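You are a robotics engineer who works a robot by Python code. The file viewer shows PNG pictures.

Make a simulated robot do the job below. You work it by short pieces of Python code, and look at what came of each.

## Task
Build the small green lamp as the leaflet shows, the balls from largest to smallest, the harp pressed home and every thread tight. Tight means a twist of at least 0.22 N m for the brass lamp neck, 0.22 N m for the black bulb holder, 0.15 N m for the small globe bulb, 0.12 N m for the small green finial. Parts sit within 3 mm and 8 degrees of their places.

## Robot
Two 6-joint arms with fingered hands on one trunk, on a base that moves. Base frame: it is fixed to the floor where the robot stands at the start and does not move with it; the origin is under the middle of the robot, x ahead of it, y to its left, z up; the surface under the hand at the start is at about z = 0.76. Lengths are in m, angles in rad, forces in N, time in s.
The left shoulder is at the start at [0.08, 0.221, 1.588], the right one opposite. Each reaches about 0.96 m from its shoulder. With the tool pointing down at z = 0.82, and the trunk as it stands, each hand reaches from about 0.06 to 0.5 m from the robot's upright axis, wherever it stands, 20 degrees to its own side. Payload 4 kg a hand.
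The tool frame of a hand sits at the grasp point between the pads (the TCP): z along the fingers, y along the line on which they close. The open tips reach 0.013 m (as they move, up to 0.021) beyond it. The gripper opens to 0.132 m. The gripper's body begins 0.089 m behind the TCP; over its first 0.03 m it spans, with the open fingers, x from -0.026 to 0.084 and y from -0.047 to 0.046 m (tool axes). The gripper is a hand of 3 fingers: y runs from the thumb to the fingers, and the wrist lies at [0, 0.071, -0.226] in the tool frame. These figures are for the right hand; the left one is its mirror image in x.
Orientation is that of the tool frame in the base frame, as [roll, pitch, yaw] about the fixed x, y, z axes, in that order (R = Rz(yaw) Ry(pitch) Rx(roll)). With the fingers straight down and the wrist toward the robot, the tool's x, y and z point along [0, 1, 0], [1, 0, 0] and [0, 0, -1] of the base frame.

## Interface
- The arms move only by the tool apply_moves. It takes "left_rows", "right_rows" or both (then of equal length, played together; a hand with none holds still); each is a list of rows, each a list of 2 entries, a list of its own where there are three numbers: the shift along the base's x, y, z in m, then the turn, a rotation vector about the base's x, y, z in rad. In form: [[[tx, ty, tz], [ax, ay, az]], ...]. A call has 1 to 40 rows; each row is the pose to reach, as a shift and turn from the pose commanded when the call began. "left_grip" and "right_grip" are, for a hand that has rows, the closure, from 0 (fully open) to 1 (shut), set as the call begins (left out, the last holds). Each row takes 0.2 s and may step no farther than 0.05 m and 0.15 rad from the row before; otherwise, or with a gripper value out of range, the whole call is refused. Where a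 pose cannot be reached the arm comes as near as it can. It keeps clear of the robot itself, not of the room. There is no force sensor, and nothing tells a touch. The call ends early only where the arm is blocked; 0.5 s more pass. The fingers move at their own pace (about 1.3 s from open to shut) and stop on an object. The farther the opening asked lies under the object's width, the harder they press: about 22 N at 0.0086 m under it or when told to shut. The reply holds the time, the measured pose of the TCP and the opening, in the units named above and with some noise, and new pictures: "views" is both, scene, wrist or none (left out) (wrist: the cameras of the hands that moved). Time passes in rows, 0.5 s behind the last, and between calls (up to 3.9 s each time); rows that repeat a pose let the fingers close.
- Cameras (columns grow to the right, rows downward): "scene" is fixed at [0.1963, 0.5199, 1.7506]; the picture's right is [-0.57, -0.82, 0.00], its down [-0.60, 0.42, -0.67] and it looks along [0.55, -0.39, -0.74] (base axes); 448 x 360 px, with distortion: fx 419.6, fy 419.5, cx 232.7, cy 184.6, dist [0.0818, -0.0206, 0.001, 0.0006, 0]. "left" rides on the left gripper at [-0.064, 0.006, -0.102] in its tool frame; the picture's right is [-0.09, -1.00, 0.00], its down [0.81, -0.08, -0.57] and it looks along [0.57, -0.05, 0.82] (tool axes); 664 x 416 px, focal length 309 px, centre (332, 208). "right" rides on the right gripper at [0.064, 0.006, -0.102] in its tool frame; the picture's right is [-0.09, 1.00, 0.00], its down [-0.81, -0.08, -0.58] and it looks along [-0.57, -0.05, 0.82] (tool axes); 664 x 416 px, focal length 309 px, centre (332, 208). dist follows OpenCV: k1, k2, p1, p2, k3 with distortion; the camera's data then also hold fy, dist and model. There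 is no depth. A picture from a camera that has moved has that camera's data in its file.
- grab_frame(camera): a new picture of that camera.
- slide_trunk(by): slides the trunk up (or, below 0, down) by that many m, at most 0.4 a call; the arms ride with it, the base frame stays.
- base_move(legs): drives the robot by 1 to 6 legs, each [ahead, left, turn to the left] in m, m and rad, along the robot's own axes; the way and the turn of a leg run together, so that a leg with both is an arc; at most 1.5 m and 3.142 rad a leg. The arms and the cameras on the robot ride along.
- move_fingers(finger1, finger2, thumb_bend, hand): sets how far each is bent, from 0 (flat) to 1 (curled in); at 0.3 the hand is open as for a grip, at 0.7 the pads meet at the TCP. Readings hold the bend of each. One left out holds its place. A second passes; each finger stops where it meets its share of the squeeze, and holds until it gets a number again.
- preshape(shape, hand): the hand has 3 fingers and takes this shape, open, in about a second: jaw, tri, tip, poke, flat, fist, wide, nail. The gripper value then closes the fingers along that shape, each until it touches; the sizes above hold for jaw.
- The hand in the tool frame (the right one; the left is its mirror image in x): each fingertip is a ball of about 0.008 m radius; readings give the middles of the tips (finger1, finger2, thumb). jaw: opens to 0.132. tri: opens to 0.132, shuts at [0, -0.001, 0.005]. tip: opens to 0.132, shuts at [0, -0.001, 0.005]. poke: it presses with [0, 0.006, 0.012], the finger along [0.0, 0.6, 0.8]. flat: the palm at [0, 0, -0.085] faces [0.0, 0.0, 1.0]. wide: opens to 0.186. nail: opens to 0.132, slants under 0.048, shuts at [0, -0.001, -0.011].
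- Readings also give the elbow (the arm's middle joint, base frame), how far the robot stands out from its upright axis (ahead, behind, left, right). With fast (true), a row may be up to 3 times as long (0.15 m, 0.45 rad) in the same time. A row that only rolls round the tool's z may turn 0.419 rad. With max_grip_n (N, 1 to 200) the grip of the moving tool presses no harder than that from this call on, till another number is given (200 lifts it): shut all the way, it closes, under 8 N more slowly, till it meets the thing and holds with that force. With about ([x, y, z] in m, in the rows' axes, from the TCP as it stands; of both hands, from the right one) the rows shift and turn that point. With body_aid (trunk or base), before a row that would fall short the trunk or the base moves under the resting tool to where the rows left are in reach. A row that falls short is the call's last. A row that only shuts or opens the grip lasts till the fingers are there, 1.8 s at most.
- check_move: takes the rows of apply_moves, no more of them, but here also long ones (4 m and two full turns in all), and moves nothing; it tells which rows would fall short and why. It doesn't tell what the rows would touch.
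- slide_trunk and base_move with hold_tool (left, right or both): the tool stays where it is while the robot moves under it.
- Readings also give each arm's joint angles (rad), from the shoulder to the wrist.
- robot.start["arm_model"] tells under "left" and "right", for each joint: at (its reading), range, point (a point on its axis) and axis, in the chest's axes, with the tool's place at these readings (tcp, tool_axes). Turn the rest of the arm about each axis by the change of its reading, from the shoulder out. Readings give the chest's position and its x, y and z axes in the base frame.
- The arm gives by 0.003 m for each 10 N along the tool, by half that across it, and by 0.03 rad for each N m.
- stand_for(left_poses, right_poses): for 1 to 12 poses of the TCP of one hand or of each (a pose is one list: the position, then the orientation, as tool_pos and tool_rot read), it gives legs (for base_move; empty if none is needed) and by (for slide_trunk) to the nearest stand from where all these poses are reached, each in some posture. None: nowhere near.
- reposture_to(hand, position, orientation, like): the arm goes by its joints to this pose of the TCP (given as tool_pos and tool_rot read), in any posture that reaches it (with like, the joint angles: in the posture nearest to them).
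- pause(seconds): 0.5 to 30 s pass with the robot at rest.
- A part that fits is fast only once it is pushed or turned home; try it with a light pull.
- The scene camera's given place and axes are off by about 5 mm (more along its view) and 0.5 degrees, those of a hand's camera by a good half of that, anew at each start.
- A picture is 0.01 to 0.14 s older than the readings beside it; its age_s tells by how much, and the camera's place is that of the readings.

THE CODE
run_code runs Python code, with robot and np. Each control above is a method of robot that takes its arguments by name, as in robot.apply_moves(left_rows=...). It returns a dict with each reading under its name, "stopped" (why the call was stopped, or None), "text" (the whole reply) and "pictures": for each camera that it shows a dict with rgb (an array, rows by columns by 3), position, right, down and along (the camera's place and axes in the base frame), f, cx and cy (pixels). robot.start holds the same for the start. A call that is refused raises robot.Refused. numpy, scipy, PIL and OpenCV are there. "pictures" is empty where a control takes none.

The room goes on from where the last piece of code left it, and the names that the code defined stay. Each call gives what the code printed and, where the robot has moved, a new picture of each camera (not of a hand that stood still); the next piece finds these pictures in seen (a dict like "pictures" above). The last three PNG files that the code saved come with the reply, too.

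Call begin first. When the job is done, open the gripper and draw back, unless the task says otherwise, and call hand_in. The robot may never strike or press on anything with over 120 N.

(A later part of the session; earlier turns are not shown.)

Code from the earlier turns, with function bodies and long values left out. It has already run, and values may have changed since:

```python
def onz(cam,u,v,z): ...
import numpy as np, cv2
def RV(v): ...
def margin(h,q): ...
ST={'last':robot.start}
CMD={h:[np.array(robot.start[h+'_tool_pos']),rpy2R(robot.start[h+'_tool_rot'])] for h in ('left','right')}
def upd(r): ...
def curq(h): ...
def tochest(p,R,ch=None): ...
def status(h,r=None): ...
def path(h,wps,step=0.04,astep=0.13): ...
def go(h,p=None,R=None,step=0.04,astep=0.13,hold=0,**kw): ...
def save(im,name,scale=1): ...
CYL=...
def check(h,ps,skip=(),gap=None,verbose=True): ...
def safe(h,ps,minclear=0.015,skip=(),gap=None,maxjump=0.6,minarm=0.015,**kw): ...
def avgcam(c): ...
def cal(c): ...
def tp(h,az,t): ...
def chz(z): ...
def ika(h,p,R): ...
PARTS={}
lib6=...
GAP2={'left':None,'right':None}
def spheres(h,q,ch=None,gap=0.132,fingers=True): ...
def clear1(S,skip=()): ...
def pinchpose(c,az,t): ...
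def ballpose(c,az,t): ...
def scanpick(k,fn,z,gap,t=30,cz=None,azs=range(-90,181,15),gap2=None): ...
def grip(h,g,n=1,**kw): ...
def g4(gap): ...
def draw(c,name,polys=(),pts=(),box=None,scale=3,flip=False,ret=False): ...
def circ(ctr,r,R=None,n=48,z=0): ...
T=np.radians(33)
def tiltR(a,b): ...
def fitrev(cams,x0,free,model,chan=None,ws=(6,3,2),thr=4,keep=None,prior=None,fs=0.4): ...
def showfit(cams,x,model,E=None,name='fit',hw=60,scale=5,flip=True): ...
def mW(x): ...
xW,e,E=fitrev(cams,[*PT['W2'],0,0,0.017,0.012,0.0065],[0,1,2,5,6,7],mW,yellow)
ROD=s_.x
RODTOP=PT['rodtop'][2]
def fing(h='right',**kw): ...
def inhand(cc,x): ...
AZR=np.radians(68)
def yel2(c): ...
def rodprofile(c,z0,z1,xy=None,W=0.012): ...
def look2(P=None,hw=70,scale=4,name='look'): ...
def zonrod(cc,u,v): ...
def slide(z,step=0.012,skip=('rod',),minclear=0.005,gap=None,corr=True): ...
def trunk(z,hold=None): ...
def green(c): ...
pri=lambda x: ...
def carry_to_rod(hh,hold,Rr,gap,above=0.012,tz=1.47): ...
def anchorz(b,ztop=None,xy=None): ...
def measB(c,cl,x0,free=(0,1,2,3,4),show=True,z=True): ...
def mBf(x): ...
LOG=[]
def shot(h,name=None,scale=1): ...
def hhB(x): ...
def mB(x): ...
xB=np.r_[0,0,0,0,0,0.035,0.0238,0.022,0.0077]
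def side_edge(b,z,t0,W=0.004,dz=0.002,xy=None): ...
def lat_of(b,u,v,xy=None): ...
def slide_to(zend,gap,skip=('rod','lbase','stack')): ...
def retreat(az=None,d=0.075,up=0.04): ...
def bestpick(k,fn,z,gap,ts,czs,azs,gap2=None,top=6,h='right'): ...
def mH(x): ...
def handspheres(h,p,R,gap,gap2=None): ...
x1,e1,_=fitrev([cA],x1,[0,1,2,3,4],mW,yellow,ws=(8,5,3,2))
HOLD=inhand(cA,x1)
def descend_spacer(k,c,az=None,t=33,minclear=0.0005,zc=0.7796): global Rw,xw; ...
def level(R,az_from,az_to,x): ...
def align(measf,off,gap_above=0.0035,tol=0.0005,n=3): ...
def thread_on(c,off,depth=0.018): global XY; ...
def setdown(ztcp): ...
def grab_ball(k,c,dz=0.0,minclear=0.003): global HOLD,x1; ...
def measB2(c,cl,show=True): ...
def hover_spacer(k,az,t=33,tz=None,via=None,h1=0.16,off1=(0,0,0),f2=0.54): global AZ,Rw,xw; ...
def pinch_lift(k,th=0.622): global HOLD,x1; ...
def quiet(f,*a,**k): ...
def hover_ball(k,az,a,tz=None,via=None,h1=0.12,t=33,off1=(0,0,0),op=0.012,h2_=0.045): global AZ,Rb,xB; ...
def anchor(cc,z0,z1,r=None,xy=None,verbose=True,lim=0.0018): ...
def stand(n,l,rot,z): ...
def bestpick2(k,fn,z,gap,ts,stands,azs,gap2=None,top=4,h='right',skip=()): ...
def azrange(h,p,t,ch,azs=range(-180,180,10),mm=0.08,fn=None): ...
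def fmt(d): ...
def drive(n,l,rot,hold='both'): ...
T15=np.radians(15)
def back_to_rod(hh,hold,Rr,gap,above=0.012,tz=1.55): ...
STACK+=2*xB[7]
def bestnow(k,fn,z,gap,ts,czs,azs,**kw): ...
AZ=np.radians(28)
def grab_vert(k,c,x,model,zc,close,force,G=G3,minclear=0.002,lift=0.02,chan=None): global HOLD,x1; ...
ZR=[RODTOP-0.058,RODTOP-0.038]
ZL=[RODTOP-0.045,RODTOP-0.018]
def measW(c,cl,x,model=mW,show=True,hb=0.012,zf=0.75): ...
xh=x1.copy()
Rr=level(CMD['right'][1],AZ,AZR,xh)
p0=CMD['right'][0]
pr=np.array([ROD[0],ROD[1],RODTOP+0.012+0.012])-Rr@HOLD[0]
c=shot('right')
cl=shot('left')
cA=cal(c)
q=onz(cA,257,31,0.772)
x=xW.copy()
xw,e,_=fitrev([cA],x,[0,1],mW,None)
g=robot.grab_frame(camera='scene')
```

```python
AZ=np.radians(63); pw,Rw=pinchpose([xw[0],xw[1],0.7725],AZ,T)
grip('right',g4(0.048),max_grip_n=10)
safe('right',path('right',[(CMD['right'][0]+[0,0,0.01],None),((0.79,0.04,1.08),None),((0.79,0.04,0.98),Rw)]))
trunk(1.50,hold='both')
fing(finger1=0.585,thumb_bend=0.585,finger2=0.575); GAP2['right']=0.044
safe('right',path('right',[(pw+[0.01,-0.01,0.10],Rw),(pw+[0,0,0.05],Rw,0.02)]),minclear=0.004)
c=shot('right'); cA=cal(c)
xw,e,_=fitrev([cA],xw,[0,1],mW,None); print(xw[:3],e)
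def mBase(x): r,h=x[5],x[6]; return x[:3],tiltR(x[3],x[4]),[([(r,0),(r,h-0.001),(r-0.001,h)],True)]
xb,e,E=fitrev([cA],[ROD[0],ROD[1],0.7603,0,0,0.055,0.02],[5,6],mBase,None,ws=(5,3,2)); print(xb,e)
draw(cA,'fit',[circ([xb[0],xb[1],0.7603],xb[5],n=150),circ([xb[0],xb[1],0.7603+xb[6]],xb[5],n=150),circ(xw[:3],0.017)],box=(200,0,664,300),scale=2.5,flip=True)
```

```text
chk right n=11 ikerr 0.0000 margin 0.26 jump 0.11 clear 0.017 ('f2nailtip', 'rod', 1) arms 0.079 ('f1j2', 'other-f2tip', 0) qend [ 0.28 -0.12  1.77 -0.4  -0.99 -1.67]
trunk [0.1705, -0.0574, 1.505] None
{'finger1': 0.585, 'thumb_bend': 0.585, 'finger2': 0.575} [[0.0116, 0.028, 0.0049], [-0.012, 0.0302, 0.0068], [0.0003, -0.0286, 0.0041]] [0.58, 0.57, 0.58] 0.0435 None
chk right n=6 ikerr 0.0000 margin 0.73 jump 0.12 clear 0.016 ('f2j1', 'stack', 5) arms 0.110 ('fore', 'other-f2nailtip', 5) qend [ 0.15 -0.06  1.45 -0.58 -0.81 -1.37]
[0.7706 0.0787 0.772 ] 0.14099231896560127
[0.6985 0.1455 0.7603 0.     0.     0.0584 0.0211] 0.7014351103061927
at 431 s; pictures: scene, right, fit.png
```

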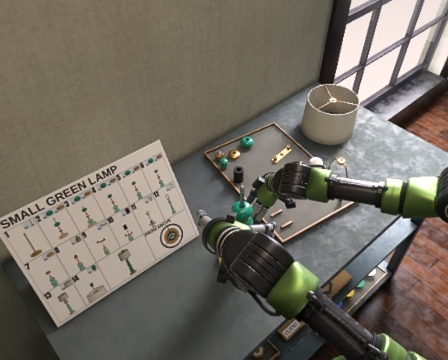

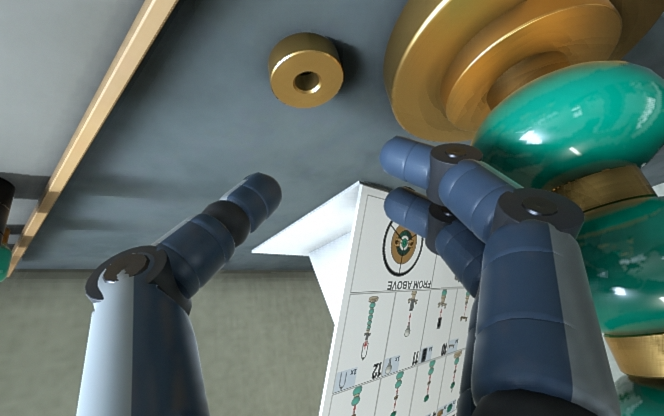

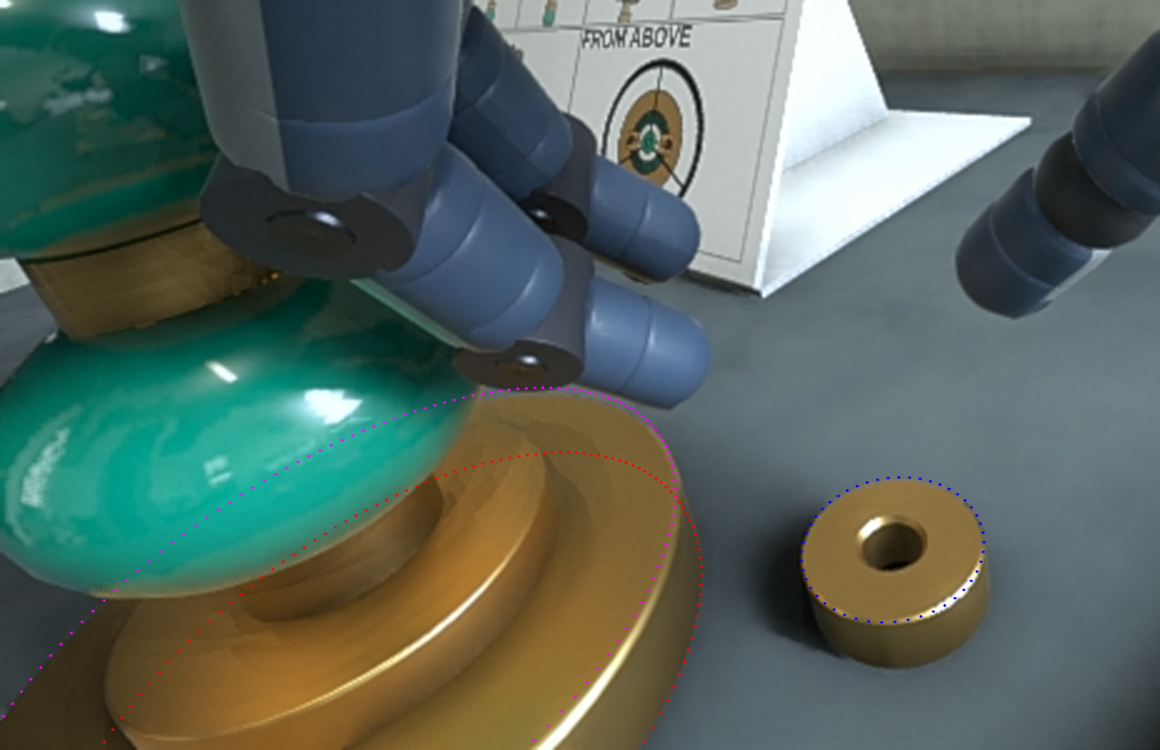

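```python
CYL['lbase']=[ROD[0],ROD[1],0.0595,0.7805]
r=fing(finger2=0.85); c=shot('right','a1',2)
for az in (63,70,80,90,95):
    p,R=pinchpose([xw[0],xw[1],0.7725],np.radians(az),T); S=[s_ for s_ in handspheres('right',p,R,0.0414,0.0) if s_[2] not in('f2tip','f2dist','f2nailtip')]
    print(az,clear1(S,skip=('W3','floor')),[round(margin('right',q),2) for q in ika('right',*tochest(p,R))])
```

```text
{'finger2': 0.85} [[0.0116, 0.028, 0.0049], [-0.0125, 0.005, -0.0014], [0.0003, -0.0286, 0.0041]] [0.58, 0.73, 0.58] 0.0435 None
63 (-0.0009138048768867028, 'f1dist', 'lbase') [np.float64(1.14), np.float64(0.4)]
70 (0.0016511184866195468, 'f1dist', 'lbase') [np.float64(1.15), np.float64(0.29)]
80 (0.0056619485510842225, 'f1nailtip', 'lbase') [np.float64(1.16), np.float64(0.03)]
90 (0.008648737740587154, 'f1nailtip', 'lbase') [np.float64(0.7)]
95 (0.010543647634792434, 'f1nailtip', 'lbase') [np.float64(0.47)]
at 433 s; pictures: scene, a1.png
```

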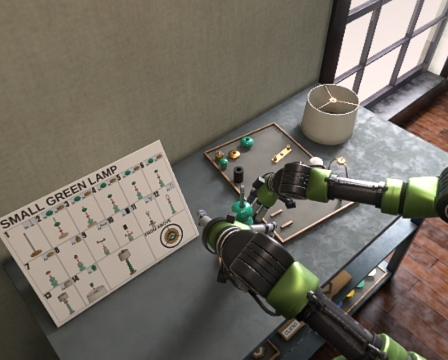

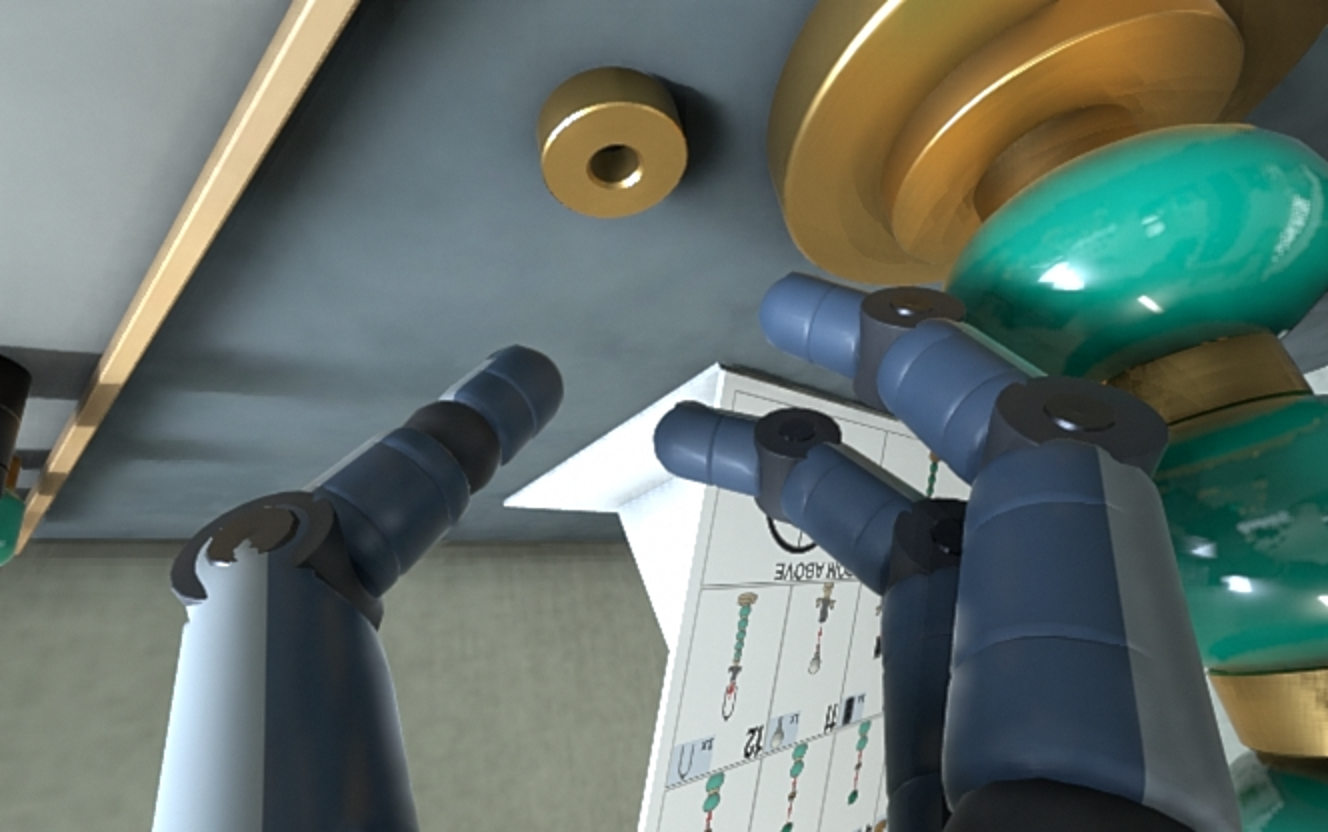

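```python
r=fing(finger2=0.85); r=upd(robot.pause(seconds=0.5)); ft=np.array(r['right_fingertips']); print(ft,r['right_bend'])
p,R=pinchpose([xw[0],xw[1],0.7725],np.radians(88),T); print('f2 tip',p+R@ft[1],np.linalg.norm((p+R@ft[1])[:2]-ROD[:2]))
```

```text
{'finger2': 0.85} [[0.0116, 0.028, 0.0049], [-0.012, -0.0142, -0.0156], [0.0003, -0.0286, 0.0041]] [0.58, 0.84, 0.58] 0.0435 None
[[ 0.0116  0.028   0.0049]
 [-0.012  -0.0142 -0.0156]
 [ 0.0003 -0.0286  0.0041]] [0.58, 0.85, 0.58]
f2 tip [0.7882 0.0791 0.7971] 0.11162212963755071
at 434 s; pictures: scene
```

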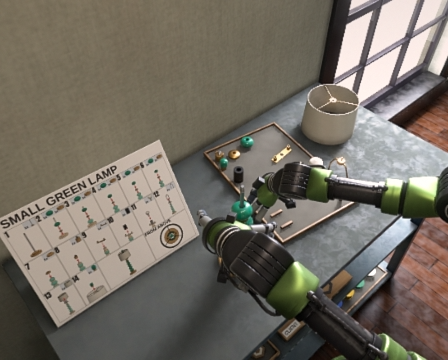

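```python
GAP2['right']=0.0; AZ=np.radians(88)
c=descend_spacer('W3',c,zc=0.7727); pinch_lift('W3')
```

```text
chk right n=7 ikerr 0.0000 margin 0.78 jump 0.24 clear 0.010 ('f1nailtip', 'lbase', 6) arms 0.123 ('fore', 'other-f2nailtip', 0) qend [ 0.31  0.01  1.25 -0.03 -0.5  -2.22]
W3 [0.771  0.0789 0.772 ] 0.35691101974686035
corr [0.0184 0.7097 0.5999]
chk right n=3 ikerr 0.0000 margin 0.78 jump 0.04 clear 0.009 ('f1nailtip', 'lbase', 2) arms 0.160 ('fore', 'other-f2nailtip', 0) qend [ 0.3   0.03  1.19 -0.04 -0.46 -2.21]
right t 437.5 pos [0.7723 0.0797 0.7797] err [ 0.2 -0.2  0. ] rerr [-0.005 -0.005  0.005] gap 0.0431 q [0.305, 0.017, 0.0, 1.21, -0.04, -0.466, -2.22] stop None
spacer top - pinch centre [ 0.4205  0.1346 -0.2452] 0.21408471670726215
{'finger1': 0.66, 'thumb_bend': 0.622} [[0.012, 0.023, 0.0073], [-0.0125, -0.0131, -0.0169], [-0.0003, -0.0219, 0.0029]] [0.61, 0.85, 0.62] 0.0317 None
right t 440.1 pos [0.7719 0.0805 0.799 ] err [-0.2  0.6 -0.7] rerr [-0.008 -0.003  0.005] gap 0.0314 q [0.304, -0.009, 0.0, 1.304, -0.04, -0.534, -2.22] stop None
[[ 0.012   0.023   0.0073]
 [-0.0125 -0.0131 -0.0169]
 [-0.0003 -0.0219  0.0029]]
[ 0.7685  0.0796  0.7917  0.0108 -0.0243] 0.14909508345570543
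hold [0.0058 0.0019 0.006 ]
at 440 s; pictures: scene, right, fit.png
```

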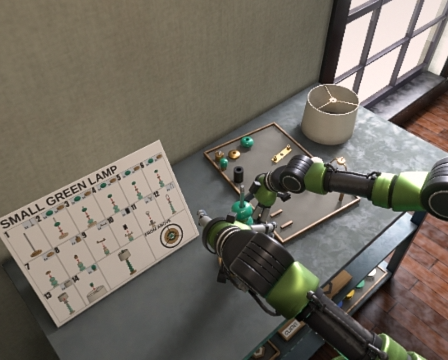

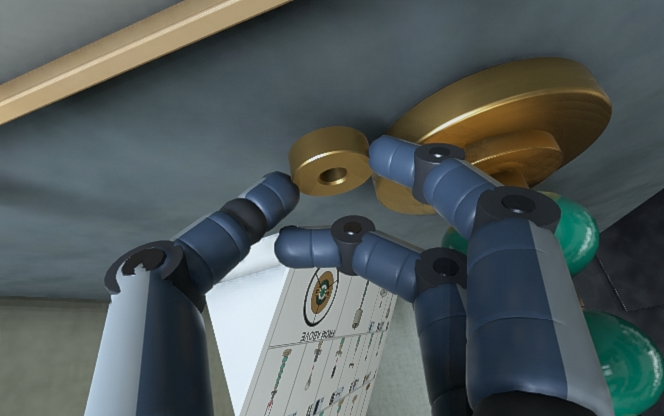

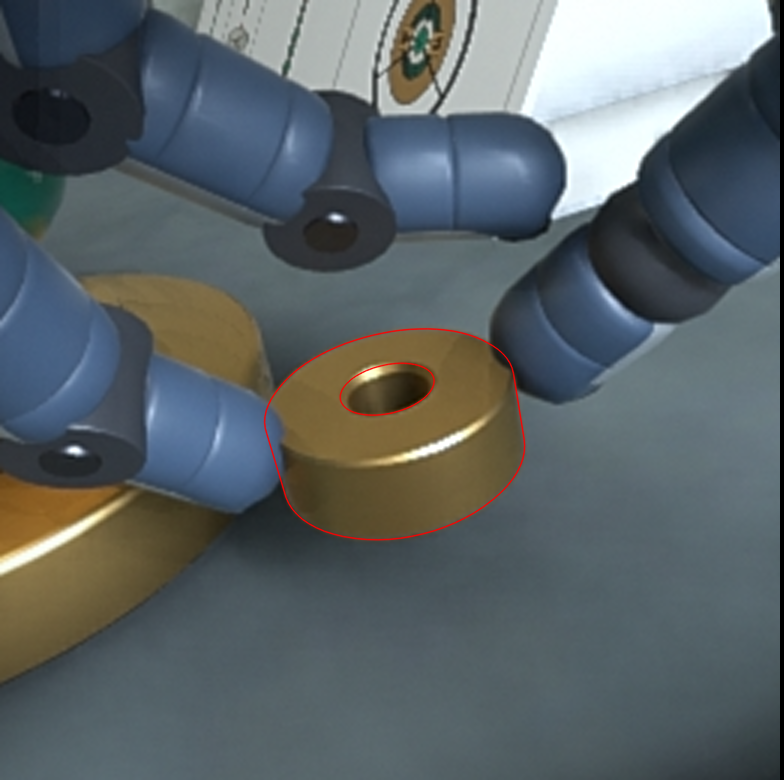

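```python
Rl=RV([-x1[3],-x1[4],0])@CMD['right'][1]; c=LOG[-1]
pd=np.array([0.825,0.075,0.772+0.0005])-Rl@HOLD[0]; off=CMD['right'][0]-avgcam(c)['tool'][0]
safe('right',path('right',[(pd+off+[0,0,0.012],Rl,0.012),(pd+off+[0,0,0.004],Rl,0.006),(pd+off,Rl,0.002)]),skip=('floor',),gap=0.034,minclear=0.001); status('right')
fing(finger1=0.575,thumb_bend=0.585)
go('right',CMD['right'][0]+[0,0,0.035],step=0.01)
fing(finger2=0.54); fing(finger1=0.585,thumb_bend=0.585,finger2=0.54); GAP2['right']=0.055
PARTS['W3']=[0.825,0.075,0.017,0.772]
AZ=np.radians(75); pw,Rw=pinchpose([0.825,0.075,0.7725],AZ,T); go('right',pw+[0,0,0.05],Rw,step=0.02)
c=shot('right'); cA=cal(c); x=xW.copy(); x[:3]=[0.825,0.075,0.772]; x[3:5]=0
xw,e,_=fitrev([cA],x,[0,1],mW,None,ws=(7,5,3,2)); print(xw[:3],e); showfit([cA],xw,mW,hw=130,scale=3)
```

```text
chk right n=9 ikerr 0.0000 margin 0.65 jump 0.06 clear 0.017 ('thj2', 'table', 8) arms 0.161 ('fore', 'other-f2nailtip', 0) qend [ 0.37  0.19  0.99  0.06 -0.46 -2.35]
right t 442.5 pos [0.8285 0.0766 0.7794] err [-0.4  1.3 -1. ] rerr [-0.005 -0.007  0.006] gap 0.0314 q [0.372, 0.182, 0.0, 1.016, 0.061, -0.459, -2.36] stop None
{'finger1': 0.575, 'thumb_bend': 0.585} [[0.0113, 0.0285, 0.006], [-0.0125, -0.0131, -0.0169], [0.0006, -0.0293, 0.0045]] [0.57, 0.85, 0.58] 0.0444 None
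{'finger2': 0.54} [[0.0125, 0.0288, 0.0051], [-0.012, 0.0067, -0.0014], [0.0006, -0.0293, 0.0045]] [0.57, 0.72, 0.58] 0.0446 None
{'finger1': 0.585, 'thumb_bend': 0.585, 'finger2': 0.54} [[0.0122, 0.0274, 0.0054], [-0.0117, 0.0341, 0.0054], [0.0006, -0.0293, 0.0045]] [0.58, 0.54, 0.58] 0.0431 None
[0.8264 0.0752 0.772 ] 0.13814640775785847
at 449 s; pictures: scene, right, fit.png
```

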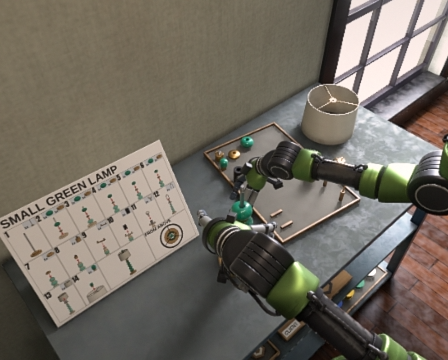

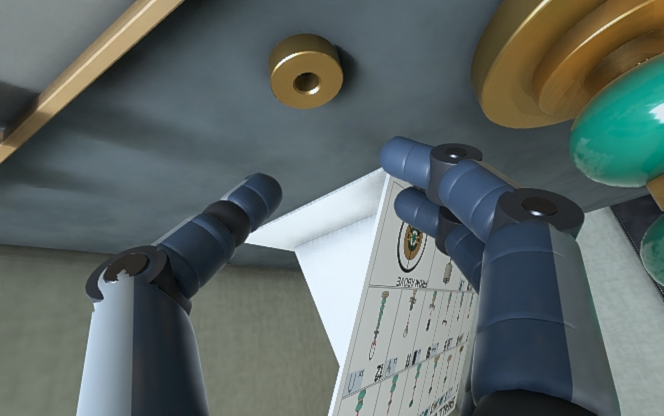

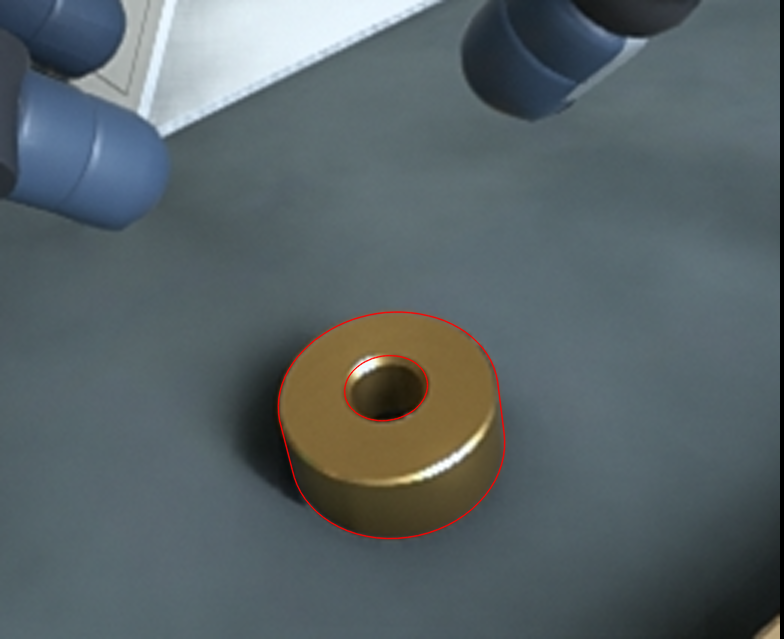

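```python
c=descend_spacer('W3',c,zc=0.7725); pinch_lift('W3'); H0=HOLD[0].copy()
def recheck(model,x,sec=4):
    upd(robot.pause(seconds=sec)); c=shot('right'); cA=cal(c); p_,R_=cA['tool']; x=x.copy(); x[:3]=p_+R_@HOLD[0]
    x,e,_=fitrev([cA],x,[0,1,2,3,4],model,None,ws=(4,3,2)); print('after pause: shift mm',(inhand(cA,x)[0]-HOLD[0])*1000,'tilt',x[3:5],ST['last']['right_finger_gap']); return x
x1=recheck(mW,x1)
Rr=level(CMD['right'][1],AZ,AZR,x1); pr=np.array([ROD[0],ROD[1],RODTOP+0.024])-Rr@HOLD[0]
ps=path('right',[((0.82,0.05,0.90),None,0.025),((0.78,0.07,pr[2]+0.01),Rr,0.03),(pr+[0,0,0.01],Rr,0.025),(pr,Rr,0.01)]); check('right',ps,gap=0.034)
```

```text
chk right n=4 ikerr 0.0000 margin 1.09 jump 0.05 clear 0.029 ('thj2', 'table', 3) arms 0.151 ('fore', 'other-f2nailtip', 0) qend [ 0.3   0.11  1.13 -0.35 -0.53 -1.77]
W3 [0.8263 0.0755 0.772 ] 0.3875436325529904
corr [ 0.8328 -0.3532 -0.449 ]
chk right n=4 ikerr 0.0000 margin 1.03 jump 0.03 clear 0.017 ('thj2', 'table', 3) arms 0.153 ('fore', 'other-f2nailtip', 0) qend [ 0.3   0.13  1.06 -0.38 -0.48 -1.74]
right t 451.3 pos [0.8276 0.078  0.7792] err [-0.3  1.8  0.3] rerr [-0.003 -0.004  0.003] gap 0.0433 q [0.304, 0.127, 0.0, 1.073, -0.382, -0.482, -1.744] stop None
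spacer top - pinch centre [-0.0617 -0.2231  0.287 ] 0.3330072352580338
{'finger1': 0.66, 'thumb_bend': 0.622} [[0.0126, 0.0223, 0.0071], [-0.0117, 0.0341, 0.0054], [0.0, -0.0243, 0.0052]] [0.61, 0.54, 0.61] 0.0331 None
right t 453.5 pos [0.8269 0.0784 0.7986] err [-1.   2.2 -0.3] rerr [-0.003 -0.004  0.003] gap 0.0331 q [0.302, 0.098, 0.0, 1.175, -0.34, -0.548, -1.792] stop None
[[ 0.0122  0.0212  0.007 ]
 [-0.0117  0.0341  0.0054]
 [ 0.0003 -0.0271  0.0064]]
[ 0.8274  0.076   0.7901  0.0114 -0.0008] 0.16131148976114673
hold [ 0.0058 -0.0023  0.0063]
after pause: shift mm [ 0.0313  0.0181 -0.0542] tilt [ 0.01   -0.0012] 0.0331
chk right n=18 ikerr 0.0000 margin 0.35 jump 0.10 clear 0.023 ('thnailtip', 'rod', 17) arms 0.070 ('f2nailtip', 'other-thtip', 17) qend [-0.12 -0.03  2.2  -0.52 -1.59 -1.64]
at 457 s; pictures: scene, right, fit.png
```

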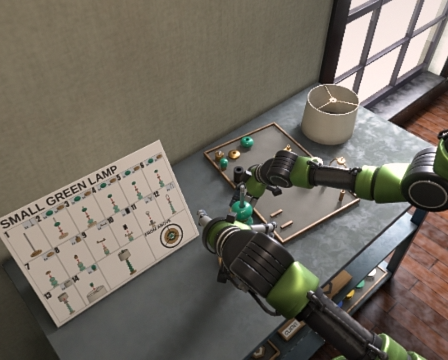

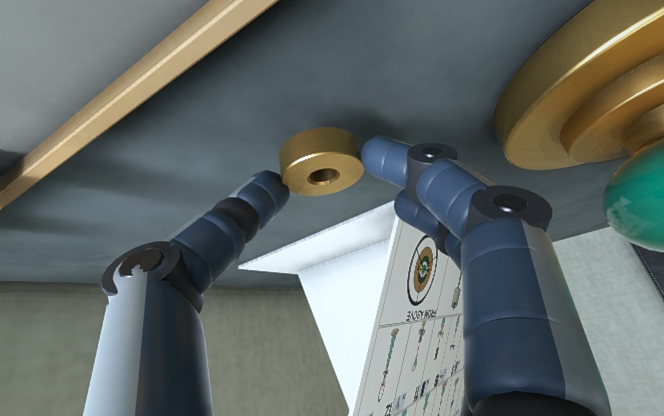

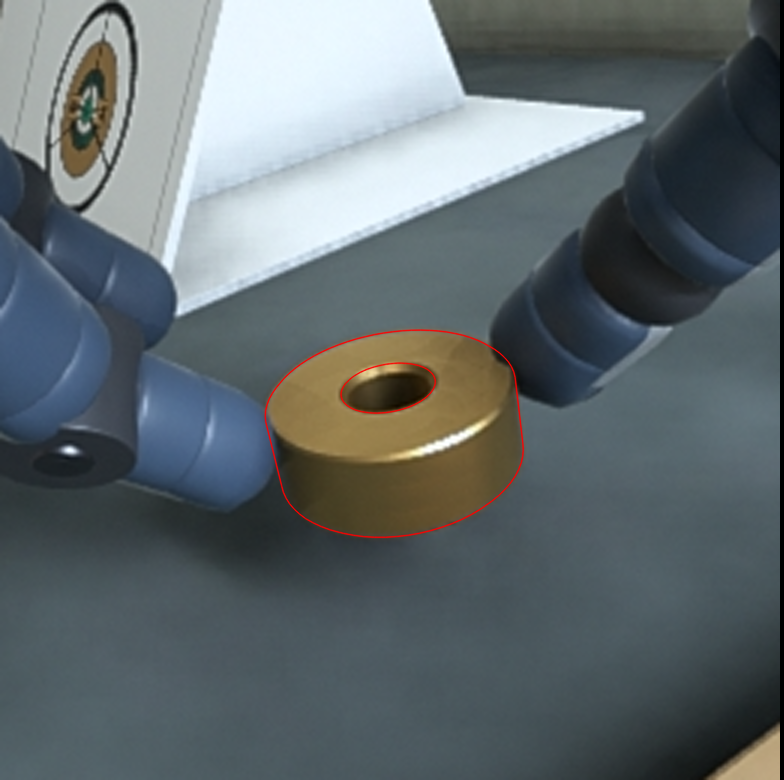

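```python
safe('right',ps,gap=0.034); status('right')
ZR=[RODTOP-0.05,RODTOP-0.02]; ZL=[RODTOP-0.04,RODTOP-0.018]
c=shot('right'); cl=shot('left'); xf,off=measW(c,cl,xW,show=False)
if ST['last']['right_finger_gap']>0.03: xf,off,c=align(lambda c,cl:measW(c,cl,xW),off,gap_above=0.0045)
```

```text
chk right n=18 ikerr 0.0000 margin 0.35 jump 0.10 clear 0.023 ('thnailtip', 'rod', 17) arms 0.070 ('f2nailtip', 'other-thtip', 17) qend [-0.12 -0.03  2.2  -0.52 -1.59 -1.64]
right t 461.5 pos [0.6991 0.1487 1.0919] err [0.8 1.2 1.1] rerr [-0.01  -0.005  0.   ] gap 0.0332 q [-0.12, -0.033, 0.0, 2.21, -0.527, -1.593, -1.648] stop None
  anchor right shift -0.63 width 9.80
  anchor left shift 1.22 width 10.30
  anchor z 0.90
  right only [ 1.5801  0.9344 25.0487] [-0.0067  0.0045] 0.14278771992374928
  left edges -18.200000000000024 14.199999999999987
  depth corr -0.7 bottom offset mm [ 1.1902  0.3624 13.1527]
  anchor right shift -0.83 width 9.80
  anchor left shift 1.32 width 10.50
  anchor z 2.80
  right only [ 0.5139  0.9397 14.0695] [-0.0068  0.0053] 0.1400182594814936
  left edges -17.40000000000003 15.29999999999998
  depth corr -0.8 bottom offset mm [0.0731 0.3066 2.1862]
at 462 s; pictures: scene, right, fit.png
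```

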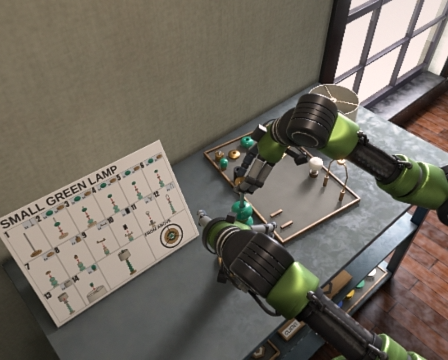

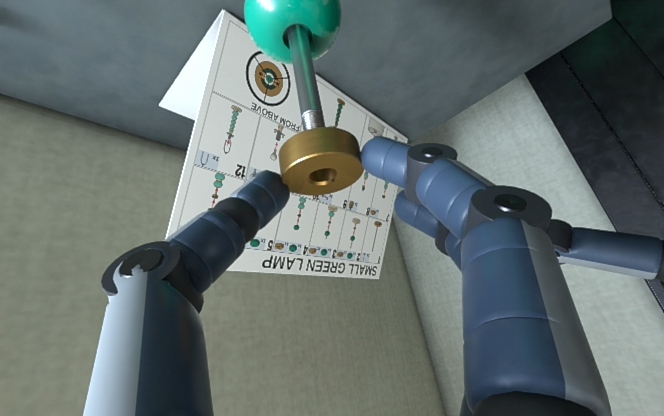

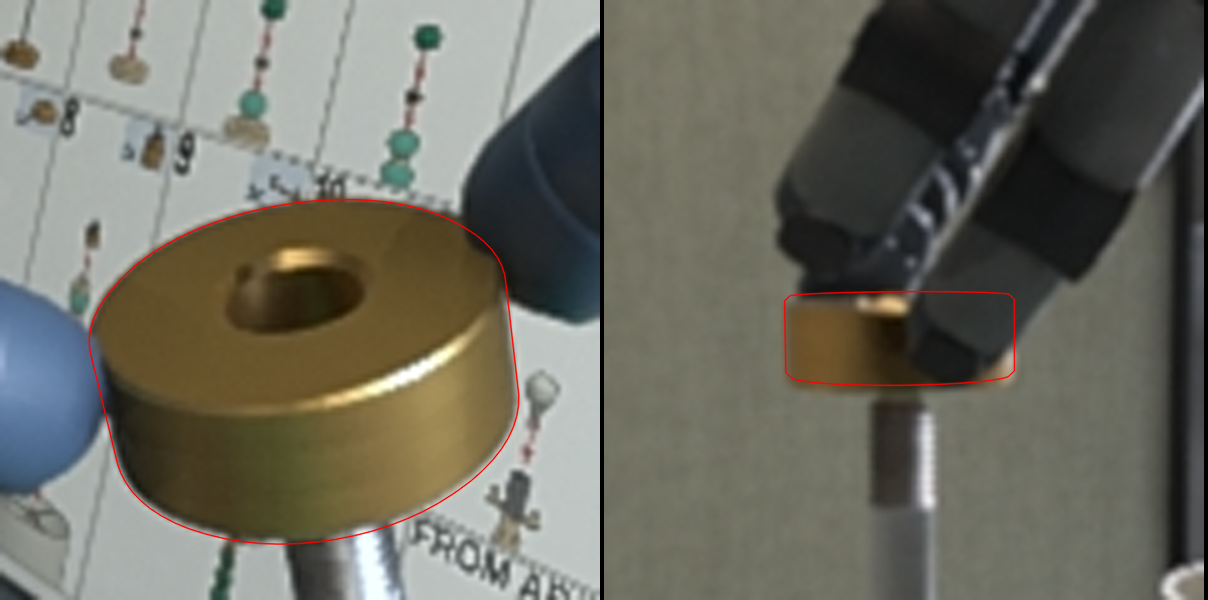

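```python
thread_on(c,off)
dzh=(CMD['right'][1]@HOLD[0])[2]
quiet(slide_to,STACK+0.012-dzh+0.005,0.034,skip=('rod','lbase','stack','stack3')); setdown(STACK+0.012-dzh-0.001)
fing(finger1=0.54,thumb_bend=0.55,finger2=0.54); retreat(d=0.07,up=0.05); GAP2['right']=None
STACK+=0.012; CYL['stack2']=[ROD[0],ROD[1],0.017,STACK]; c=shot('right','a2')
o=bestnow('B5',ballpose,0.782,0.054,[0,6,12],[1.36,1.30,1.24],range(-10,120,5),top=8)
```

```text
right t 463.6 pos [0.6969 0.1485 1.0756] err [-0.2  1.6  0.7] rerr [-0.01  -0.005  0.   ] gap 0.0332 q [-0.124, -0.058, 0.0, 2.183, -0.527, -1.552, -1.621] stop None
right t 464.3 pos [0.698  0.1479 1.0707] err [0.9 1.  0.8] rerr [-0.01  -0.005  0.   ] gap 0.0332 q [-0.122, -0.065, 0.0, 2.173, -0.527, -1.538, -1.613] stop None
right t 465.2 pos [0.6966 0.1491 1.063 ] err [-0.5  2.2  1.1] rerr [-0.01  -0.005  0.   ] gap 0.0332 q [-0.124, -0.073, 0.0, 2.157, -0.529, -1.517, -1.599] stop None
right t 467.7 pos [0.6971 0.1468 1.0126] err [-0.6  0.4  0.4] rerr [-0.01  -0.005  0.   ] gap 0.0331 q [-0.12, -0.119, 0.0, 2.049, -0.536, -1.384, -1.524] stop None
{'finger1': 0.54, 'thumb_bend': 0.55, 'finger2': 0.54} [[0.0119, 0.0336, 0.0058], [-0.0117, 0.0341, 0.0054], [0.0, -0.0339, 0.0036]] [0.54, 0.54, 0.55] 0.0541 None
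chk right n=7 ikerr 0.0000 margin 0.25 jump 0.06 clear 0.006 ('thnailtip', 'stack3', 0) arms 0.053 ('f1j1', 'other-f2nailtip', 2) qend [-0.03 -0.25  2.32 -0.47 -1.46 -1.66]
B5
  c5.5 az15 t0 f1dist-cap m0.44 (0.16, -0.079, 0.601, 1.24) [ 0.6  1.   0.5 -0.7 -1.4 -1.6] arm 0.090
  c5.2 az15 t6 f1dist-cap m0.53 (0.16, -0.079, 0.601, 1.24) [ 0.6  0.9  0.8 -0.7 -1.5 -1.6] arm 0.074
  c5.2 az20 t12 f2dist-cap m0.74 (0.16, -0.079, 0.601, 1.3) [ 0.6  0.7  0.8 -0.7 -1.3 -1.6] arm 0.090
  c5.0 az15 t12 f1dist-cap m0.70 (0.16, -0.079, 0.601, 1.3) [ 0.6  0.8  0.8 -0.7 -1.3 -1.5] arm 0.096
  c4.6 az20 t6 f2dist-cap m0.57 (0.16, -0.079, 0.601, 1.24) [ 0.6  0.8  0.8 -0.7 -1.4 -1.7] arm 0.068
  c4.6 az25 t12 f2tip-cap m0.79 (0.16, -0.079, 0.601, 1.3) [ 0.6  0.7  0.8 -0.6 -1.2 -1.7] arm 0.083
  c4.1 az40 t12 f2tip-cap m0.89 (0.16, -0.079, 0.601, 1.3) [ 0.6  0.7  0.9 -0.5 -1.1 -2. ] arm 0.067
  c4.0 az40 t6 f2tip-cap m0.75 (0.16, -0.079, 0.601, 1.3) [ 0.6  0.8  0.8 -0.6 -1.1 -2. ] arm 0.089
at 471 s; pictures: scene, right, a2.png
```

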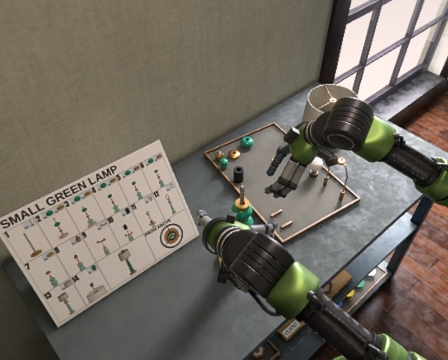

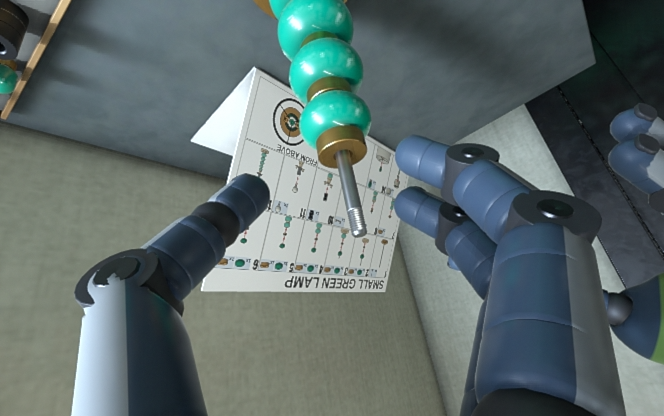

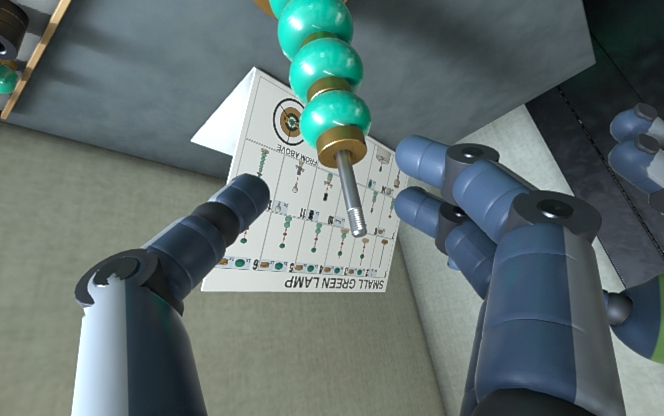

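```python
T8=np.radians(8)
safe('right',path('right',[((0.78,-0.04,1.04),None),((0.93,-0.12,0.95),tp('right',np.radians(35),T15))]))
trunk(1.47,hold='both'); trunk(1.285,hold='right'); print(clear1(spheres('left',curq('left'))),clear1(spheres('right',curq('right'),gap=0.054)))
c=hover_ball('B5',20,0.023,t=8,h1=0.09,op=0.010,h2_=0.04)
```

```text
chk right n=10 ikerr 0.0000 margin 0.27 jump 0.17 clear 0.049 ('f2nailtip', 'rod', 0) arms 0.101 ('f2j2', 'other-f2nailtip', 0) qend [ 0.56  0.26  1.47 -0.55 -1.23 -1.87]
trunk [0.1722, -0.0581, 1.4696] None
trunk [0.1721, -0.0572, 1.2831] None
(0.07433917169777476, 'thnailtip', 'stack') (0.08608623503547597, 'fore', 'harpW3')
chk right n=7 ikerr 0.0000 margin 0.31 jump 0.27 clear 0.016 ('thnailtip', 'B5', 6) arms 0.225 ('upper', 'other-f2nailtip', 0) qend [ 0.58  0.79  0.9  -0.66 -1.43 -1.72]
B5 [ 1.0615 -0.1354  0.7811  0.      0.      0.023   0.0161  0.0146  0.0077] 0.21999916360446292 prior [1.0605, -0.1366]
at 482 s; pictures: scene, right, left, fit.png
```

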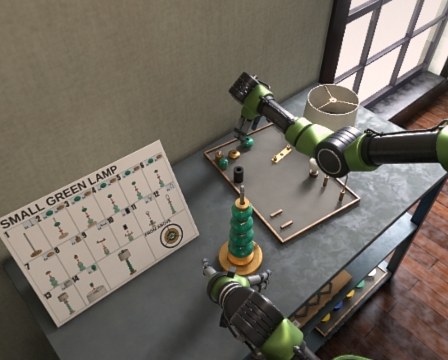

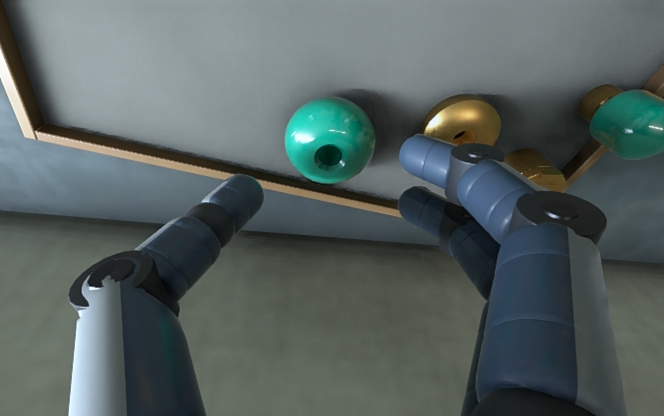

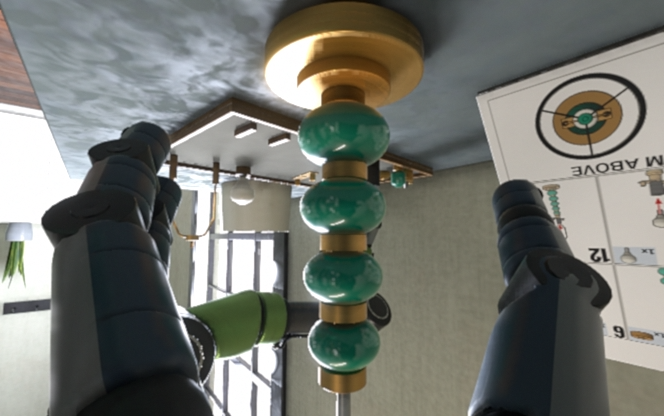

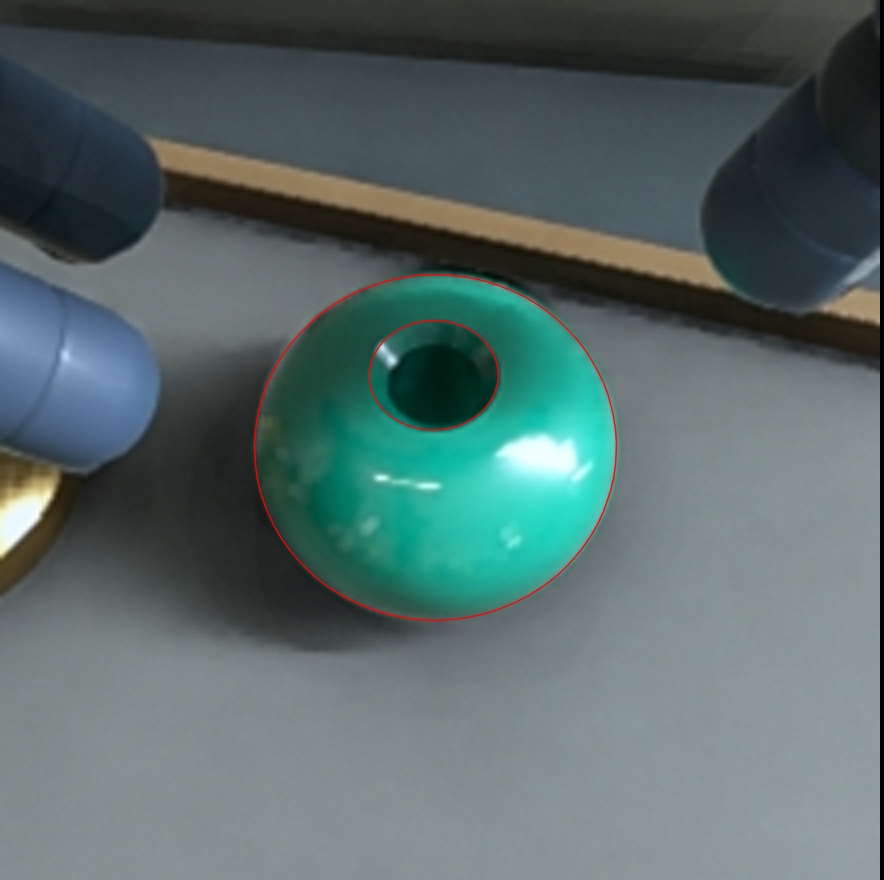

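```python
grab_ball('B5',c,dz=0.001,minclear=0.002)
upd(robot.pause(seconds=4)); c=shot('right'); cA=cal(c); p_,R_=cA['tool']; x=xB.copy(); x[:3]=p_+R_@HOLD[0]
x,e,E=fitrev([cA],x,[0,1,2],mB,None,ws=(4,3,2),thr=2.5); print('creep',(inhand(cA,x)[0]-HOLD[0])*1000,ST['last']['right_finger_gap'])
```

```text
chk right n=4 ikerr 0.0000 margin 0.60 jump 0.05 clear 0.006 ('f2tip', 'cap', 3) arms 0.261 ('upper', 'other-f2nailtip', 0) qend [ 0.58  0.8   0.78 -0.68 -1.35 -1.65]
near fit [ 1.0607 -0.1363  0.7809] 0.2613815713669254
corr [ 1.4262 -0.3974 -0.0204]
chk right n=3 ikerr 0.0000 margin 0.67 jump 0.05 clear 0.004 ('f2dist', 'cap', 2) arms 0.263 ('upper', 'other-f2nailtip', 0) qend [ 0.58  0.81  0.74 -0.68 -1.32 -1.63]
right t 484.4 pos [ 1.0604 -0.1352  0.7847] err [-1.4  1.2 -0.7] rerr [-0.001  0.009  0.004] gap 0.0556 q [0.586, 0.794, 0.0, 0.778, -0.672, -1.333, -1.651] stop None
[[0.0119, 0.0268, 0.005], [-0.0122, 0.0276, 0.0046], [0.0, -0.0272, 0.0035]] 0.039
right t 487.0 pos [ 1.0608 -0.1358  0.8146] err [-1.   0.6 -0.8] rerr [-0.001  0.009  0.004] gap 0.0389 q [0.585, 0.785, 0.0, 0.885, -0.66, -1.41, -1.71] stop None
hold [-0.0002  0.0015  0.0033] 0.4068712719628138
creep [ 0.0265 -0.0502 -0.0567] 0.0389
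at 491 s; pictures: scene, right, fit.png
```

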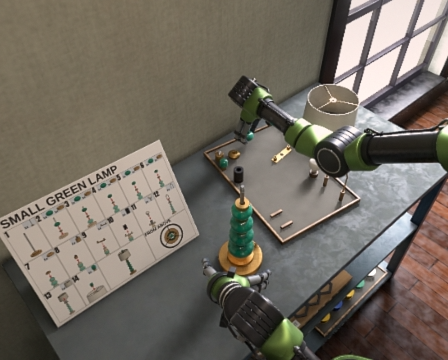

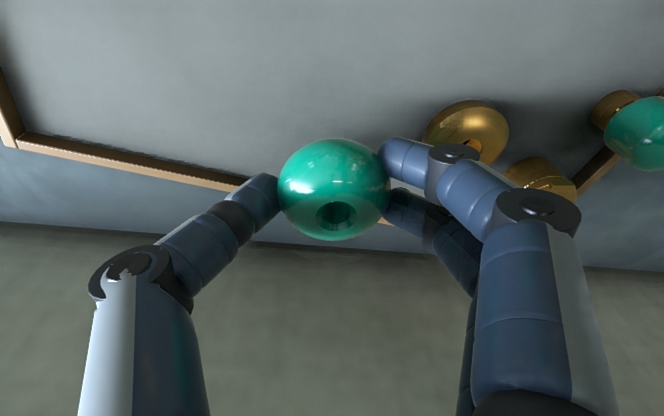

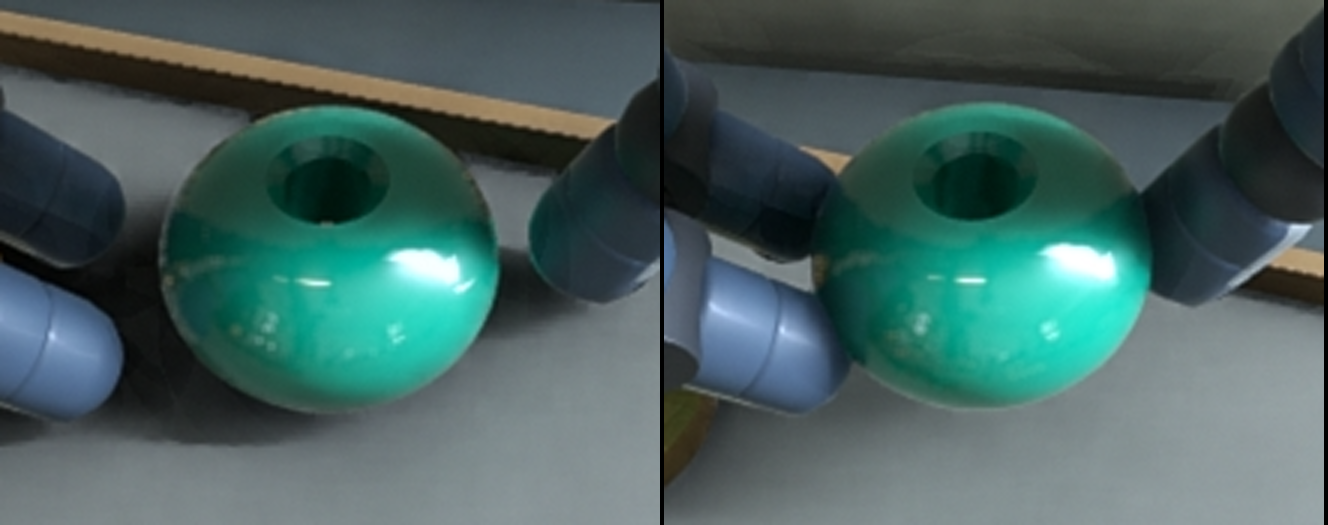

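```python
def measB2(c,cl,show=True):
    a=anchor(cal(c),*ZR); b=anchorz(anchor(cal(cl),*ZL))
    p_,R_=a['tool']; x=xB.copy(); x[:3]=p_+R_@HOLD[0]
    xr,e,E=fitrev([a],x,[0,1,2],mB,None,ws=(4,3,2),thr=2.5); print('  right only',(xr[:3]-[ROD[0],ROD[1],RODTOP+xB[7]])*1000,e)
    u=xr[:3]-a['position']; u/=np.linalg.norm(u)
    e0=side_edge(b,xr[2],-xB[5]-0.0008,W=0.005); lat=e0+xB[5]+0.0004; print('  left edge',e0*1000)
    w=ROD[:2]-b['position'][:2]; w/=np.linalg.norm(w); v=np.array([w[1],-w[0],0])
    k=(lat-(xr[:3]-[ROD[0],ROD[1],0])@v)/(u@v); xf=xr.copy(); xf[:3]+=u*k*0.8*np.array([1,1,0.3])
    off=xf[:3]-[ROD[0],ROD[1],RODTOP+xB[7]]; print('  depth corr %.1f bottom offset mm'%(k*1000),off*1000)
    if show: showfit([a,b],xf,mB,hw=90,scale=3.5)
    return xf,off
Rr=tp('right',AZR,T8); ZR=[RODTOP-0.042,RODTOP-0.022]; ZL=[RODTOP-0.032,RODTOP-0.018]
quiet(back_to_rod,xB[7],HOLD[0],Rr,0.041); status('right')
c=shot('right'); cl=shot('left'); xf,off=measB2(c,cl,show=False)
if ST['last']['right_finger_gap']>0.036: xf,off,c=align(lambda c,cl:measB2(c,cl),off,gap_above=0.005,tol=0.0007)
```

```text
right t 501.4 pos [0.7004 0.1448 1.089 ] err [0.8 0.5 1. ] rerr [-0.005  0.004  0.002] gap 0.0389 q [-0.178, 0.112, 0.0, 1.96, -0.634, -1.691, -2.009] stop None
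  anchor right shift 0.82 width 9.90
  anchor left shift -0.13 width 9.80
  anchor z -0.50
  right only [ 0.7195  0.0629 13.1545] 0.24729699639061664
  left edge -22.836992510421098
  depth corr -1.9 bottom offset mm [ 0.3046 -0.7911 13.5001]
  anchor right shift 0.02 width 9.70
  anchor left shift 0.87 width 9.80
  anchor z 0.30
  right only [-0.0887  0.8701  4.1469] 0.278755744316598
  left edge -22.9369925104211
  depth corr -1.8 bottom offset mm [-0.4816  0.0588  4.4744]
at 503 s; pictures: scene, right, left, fit.png
```

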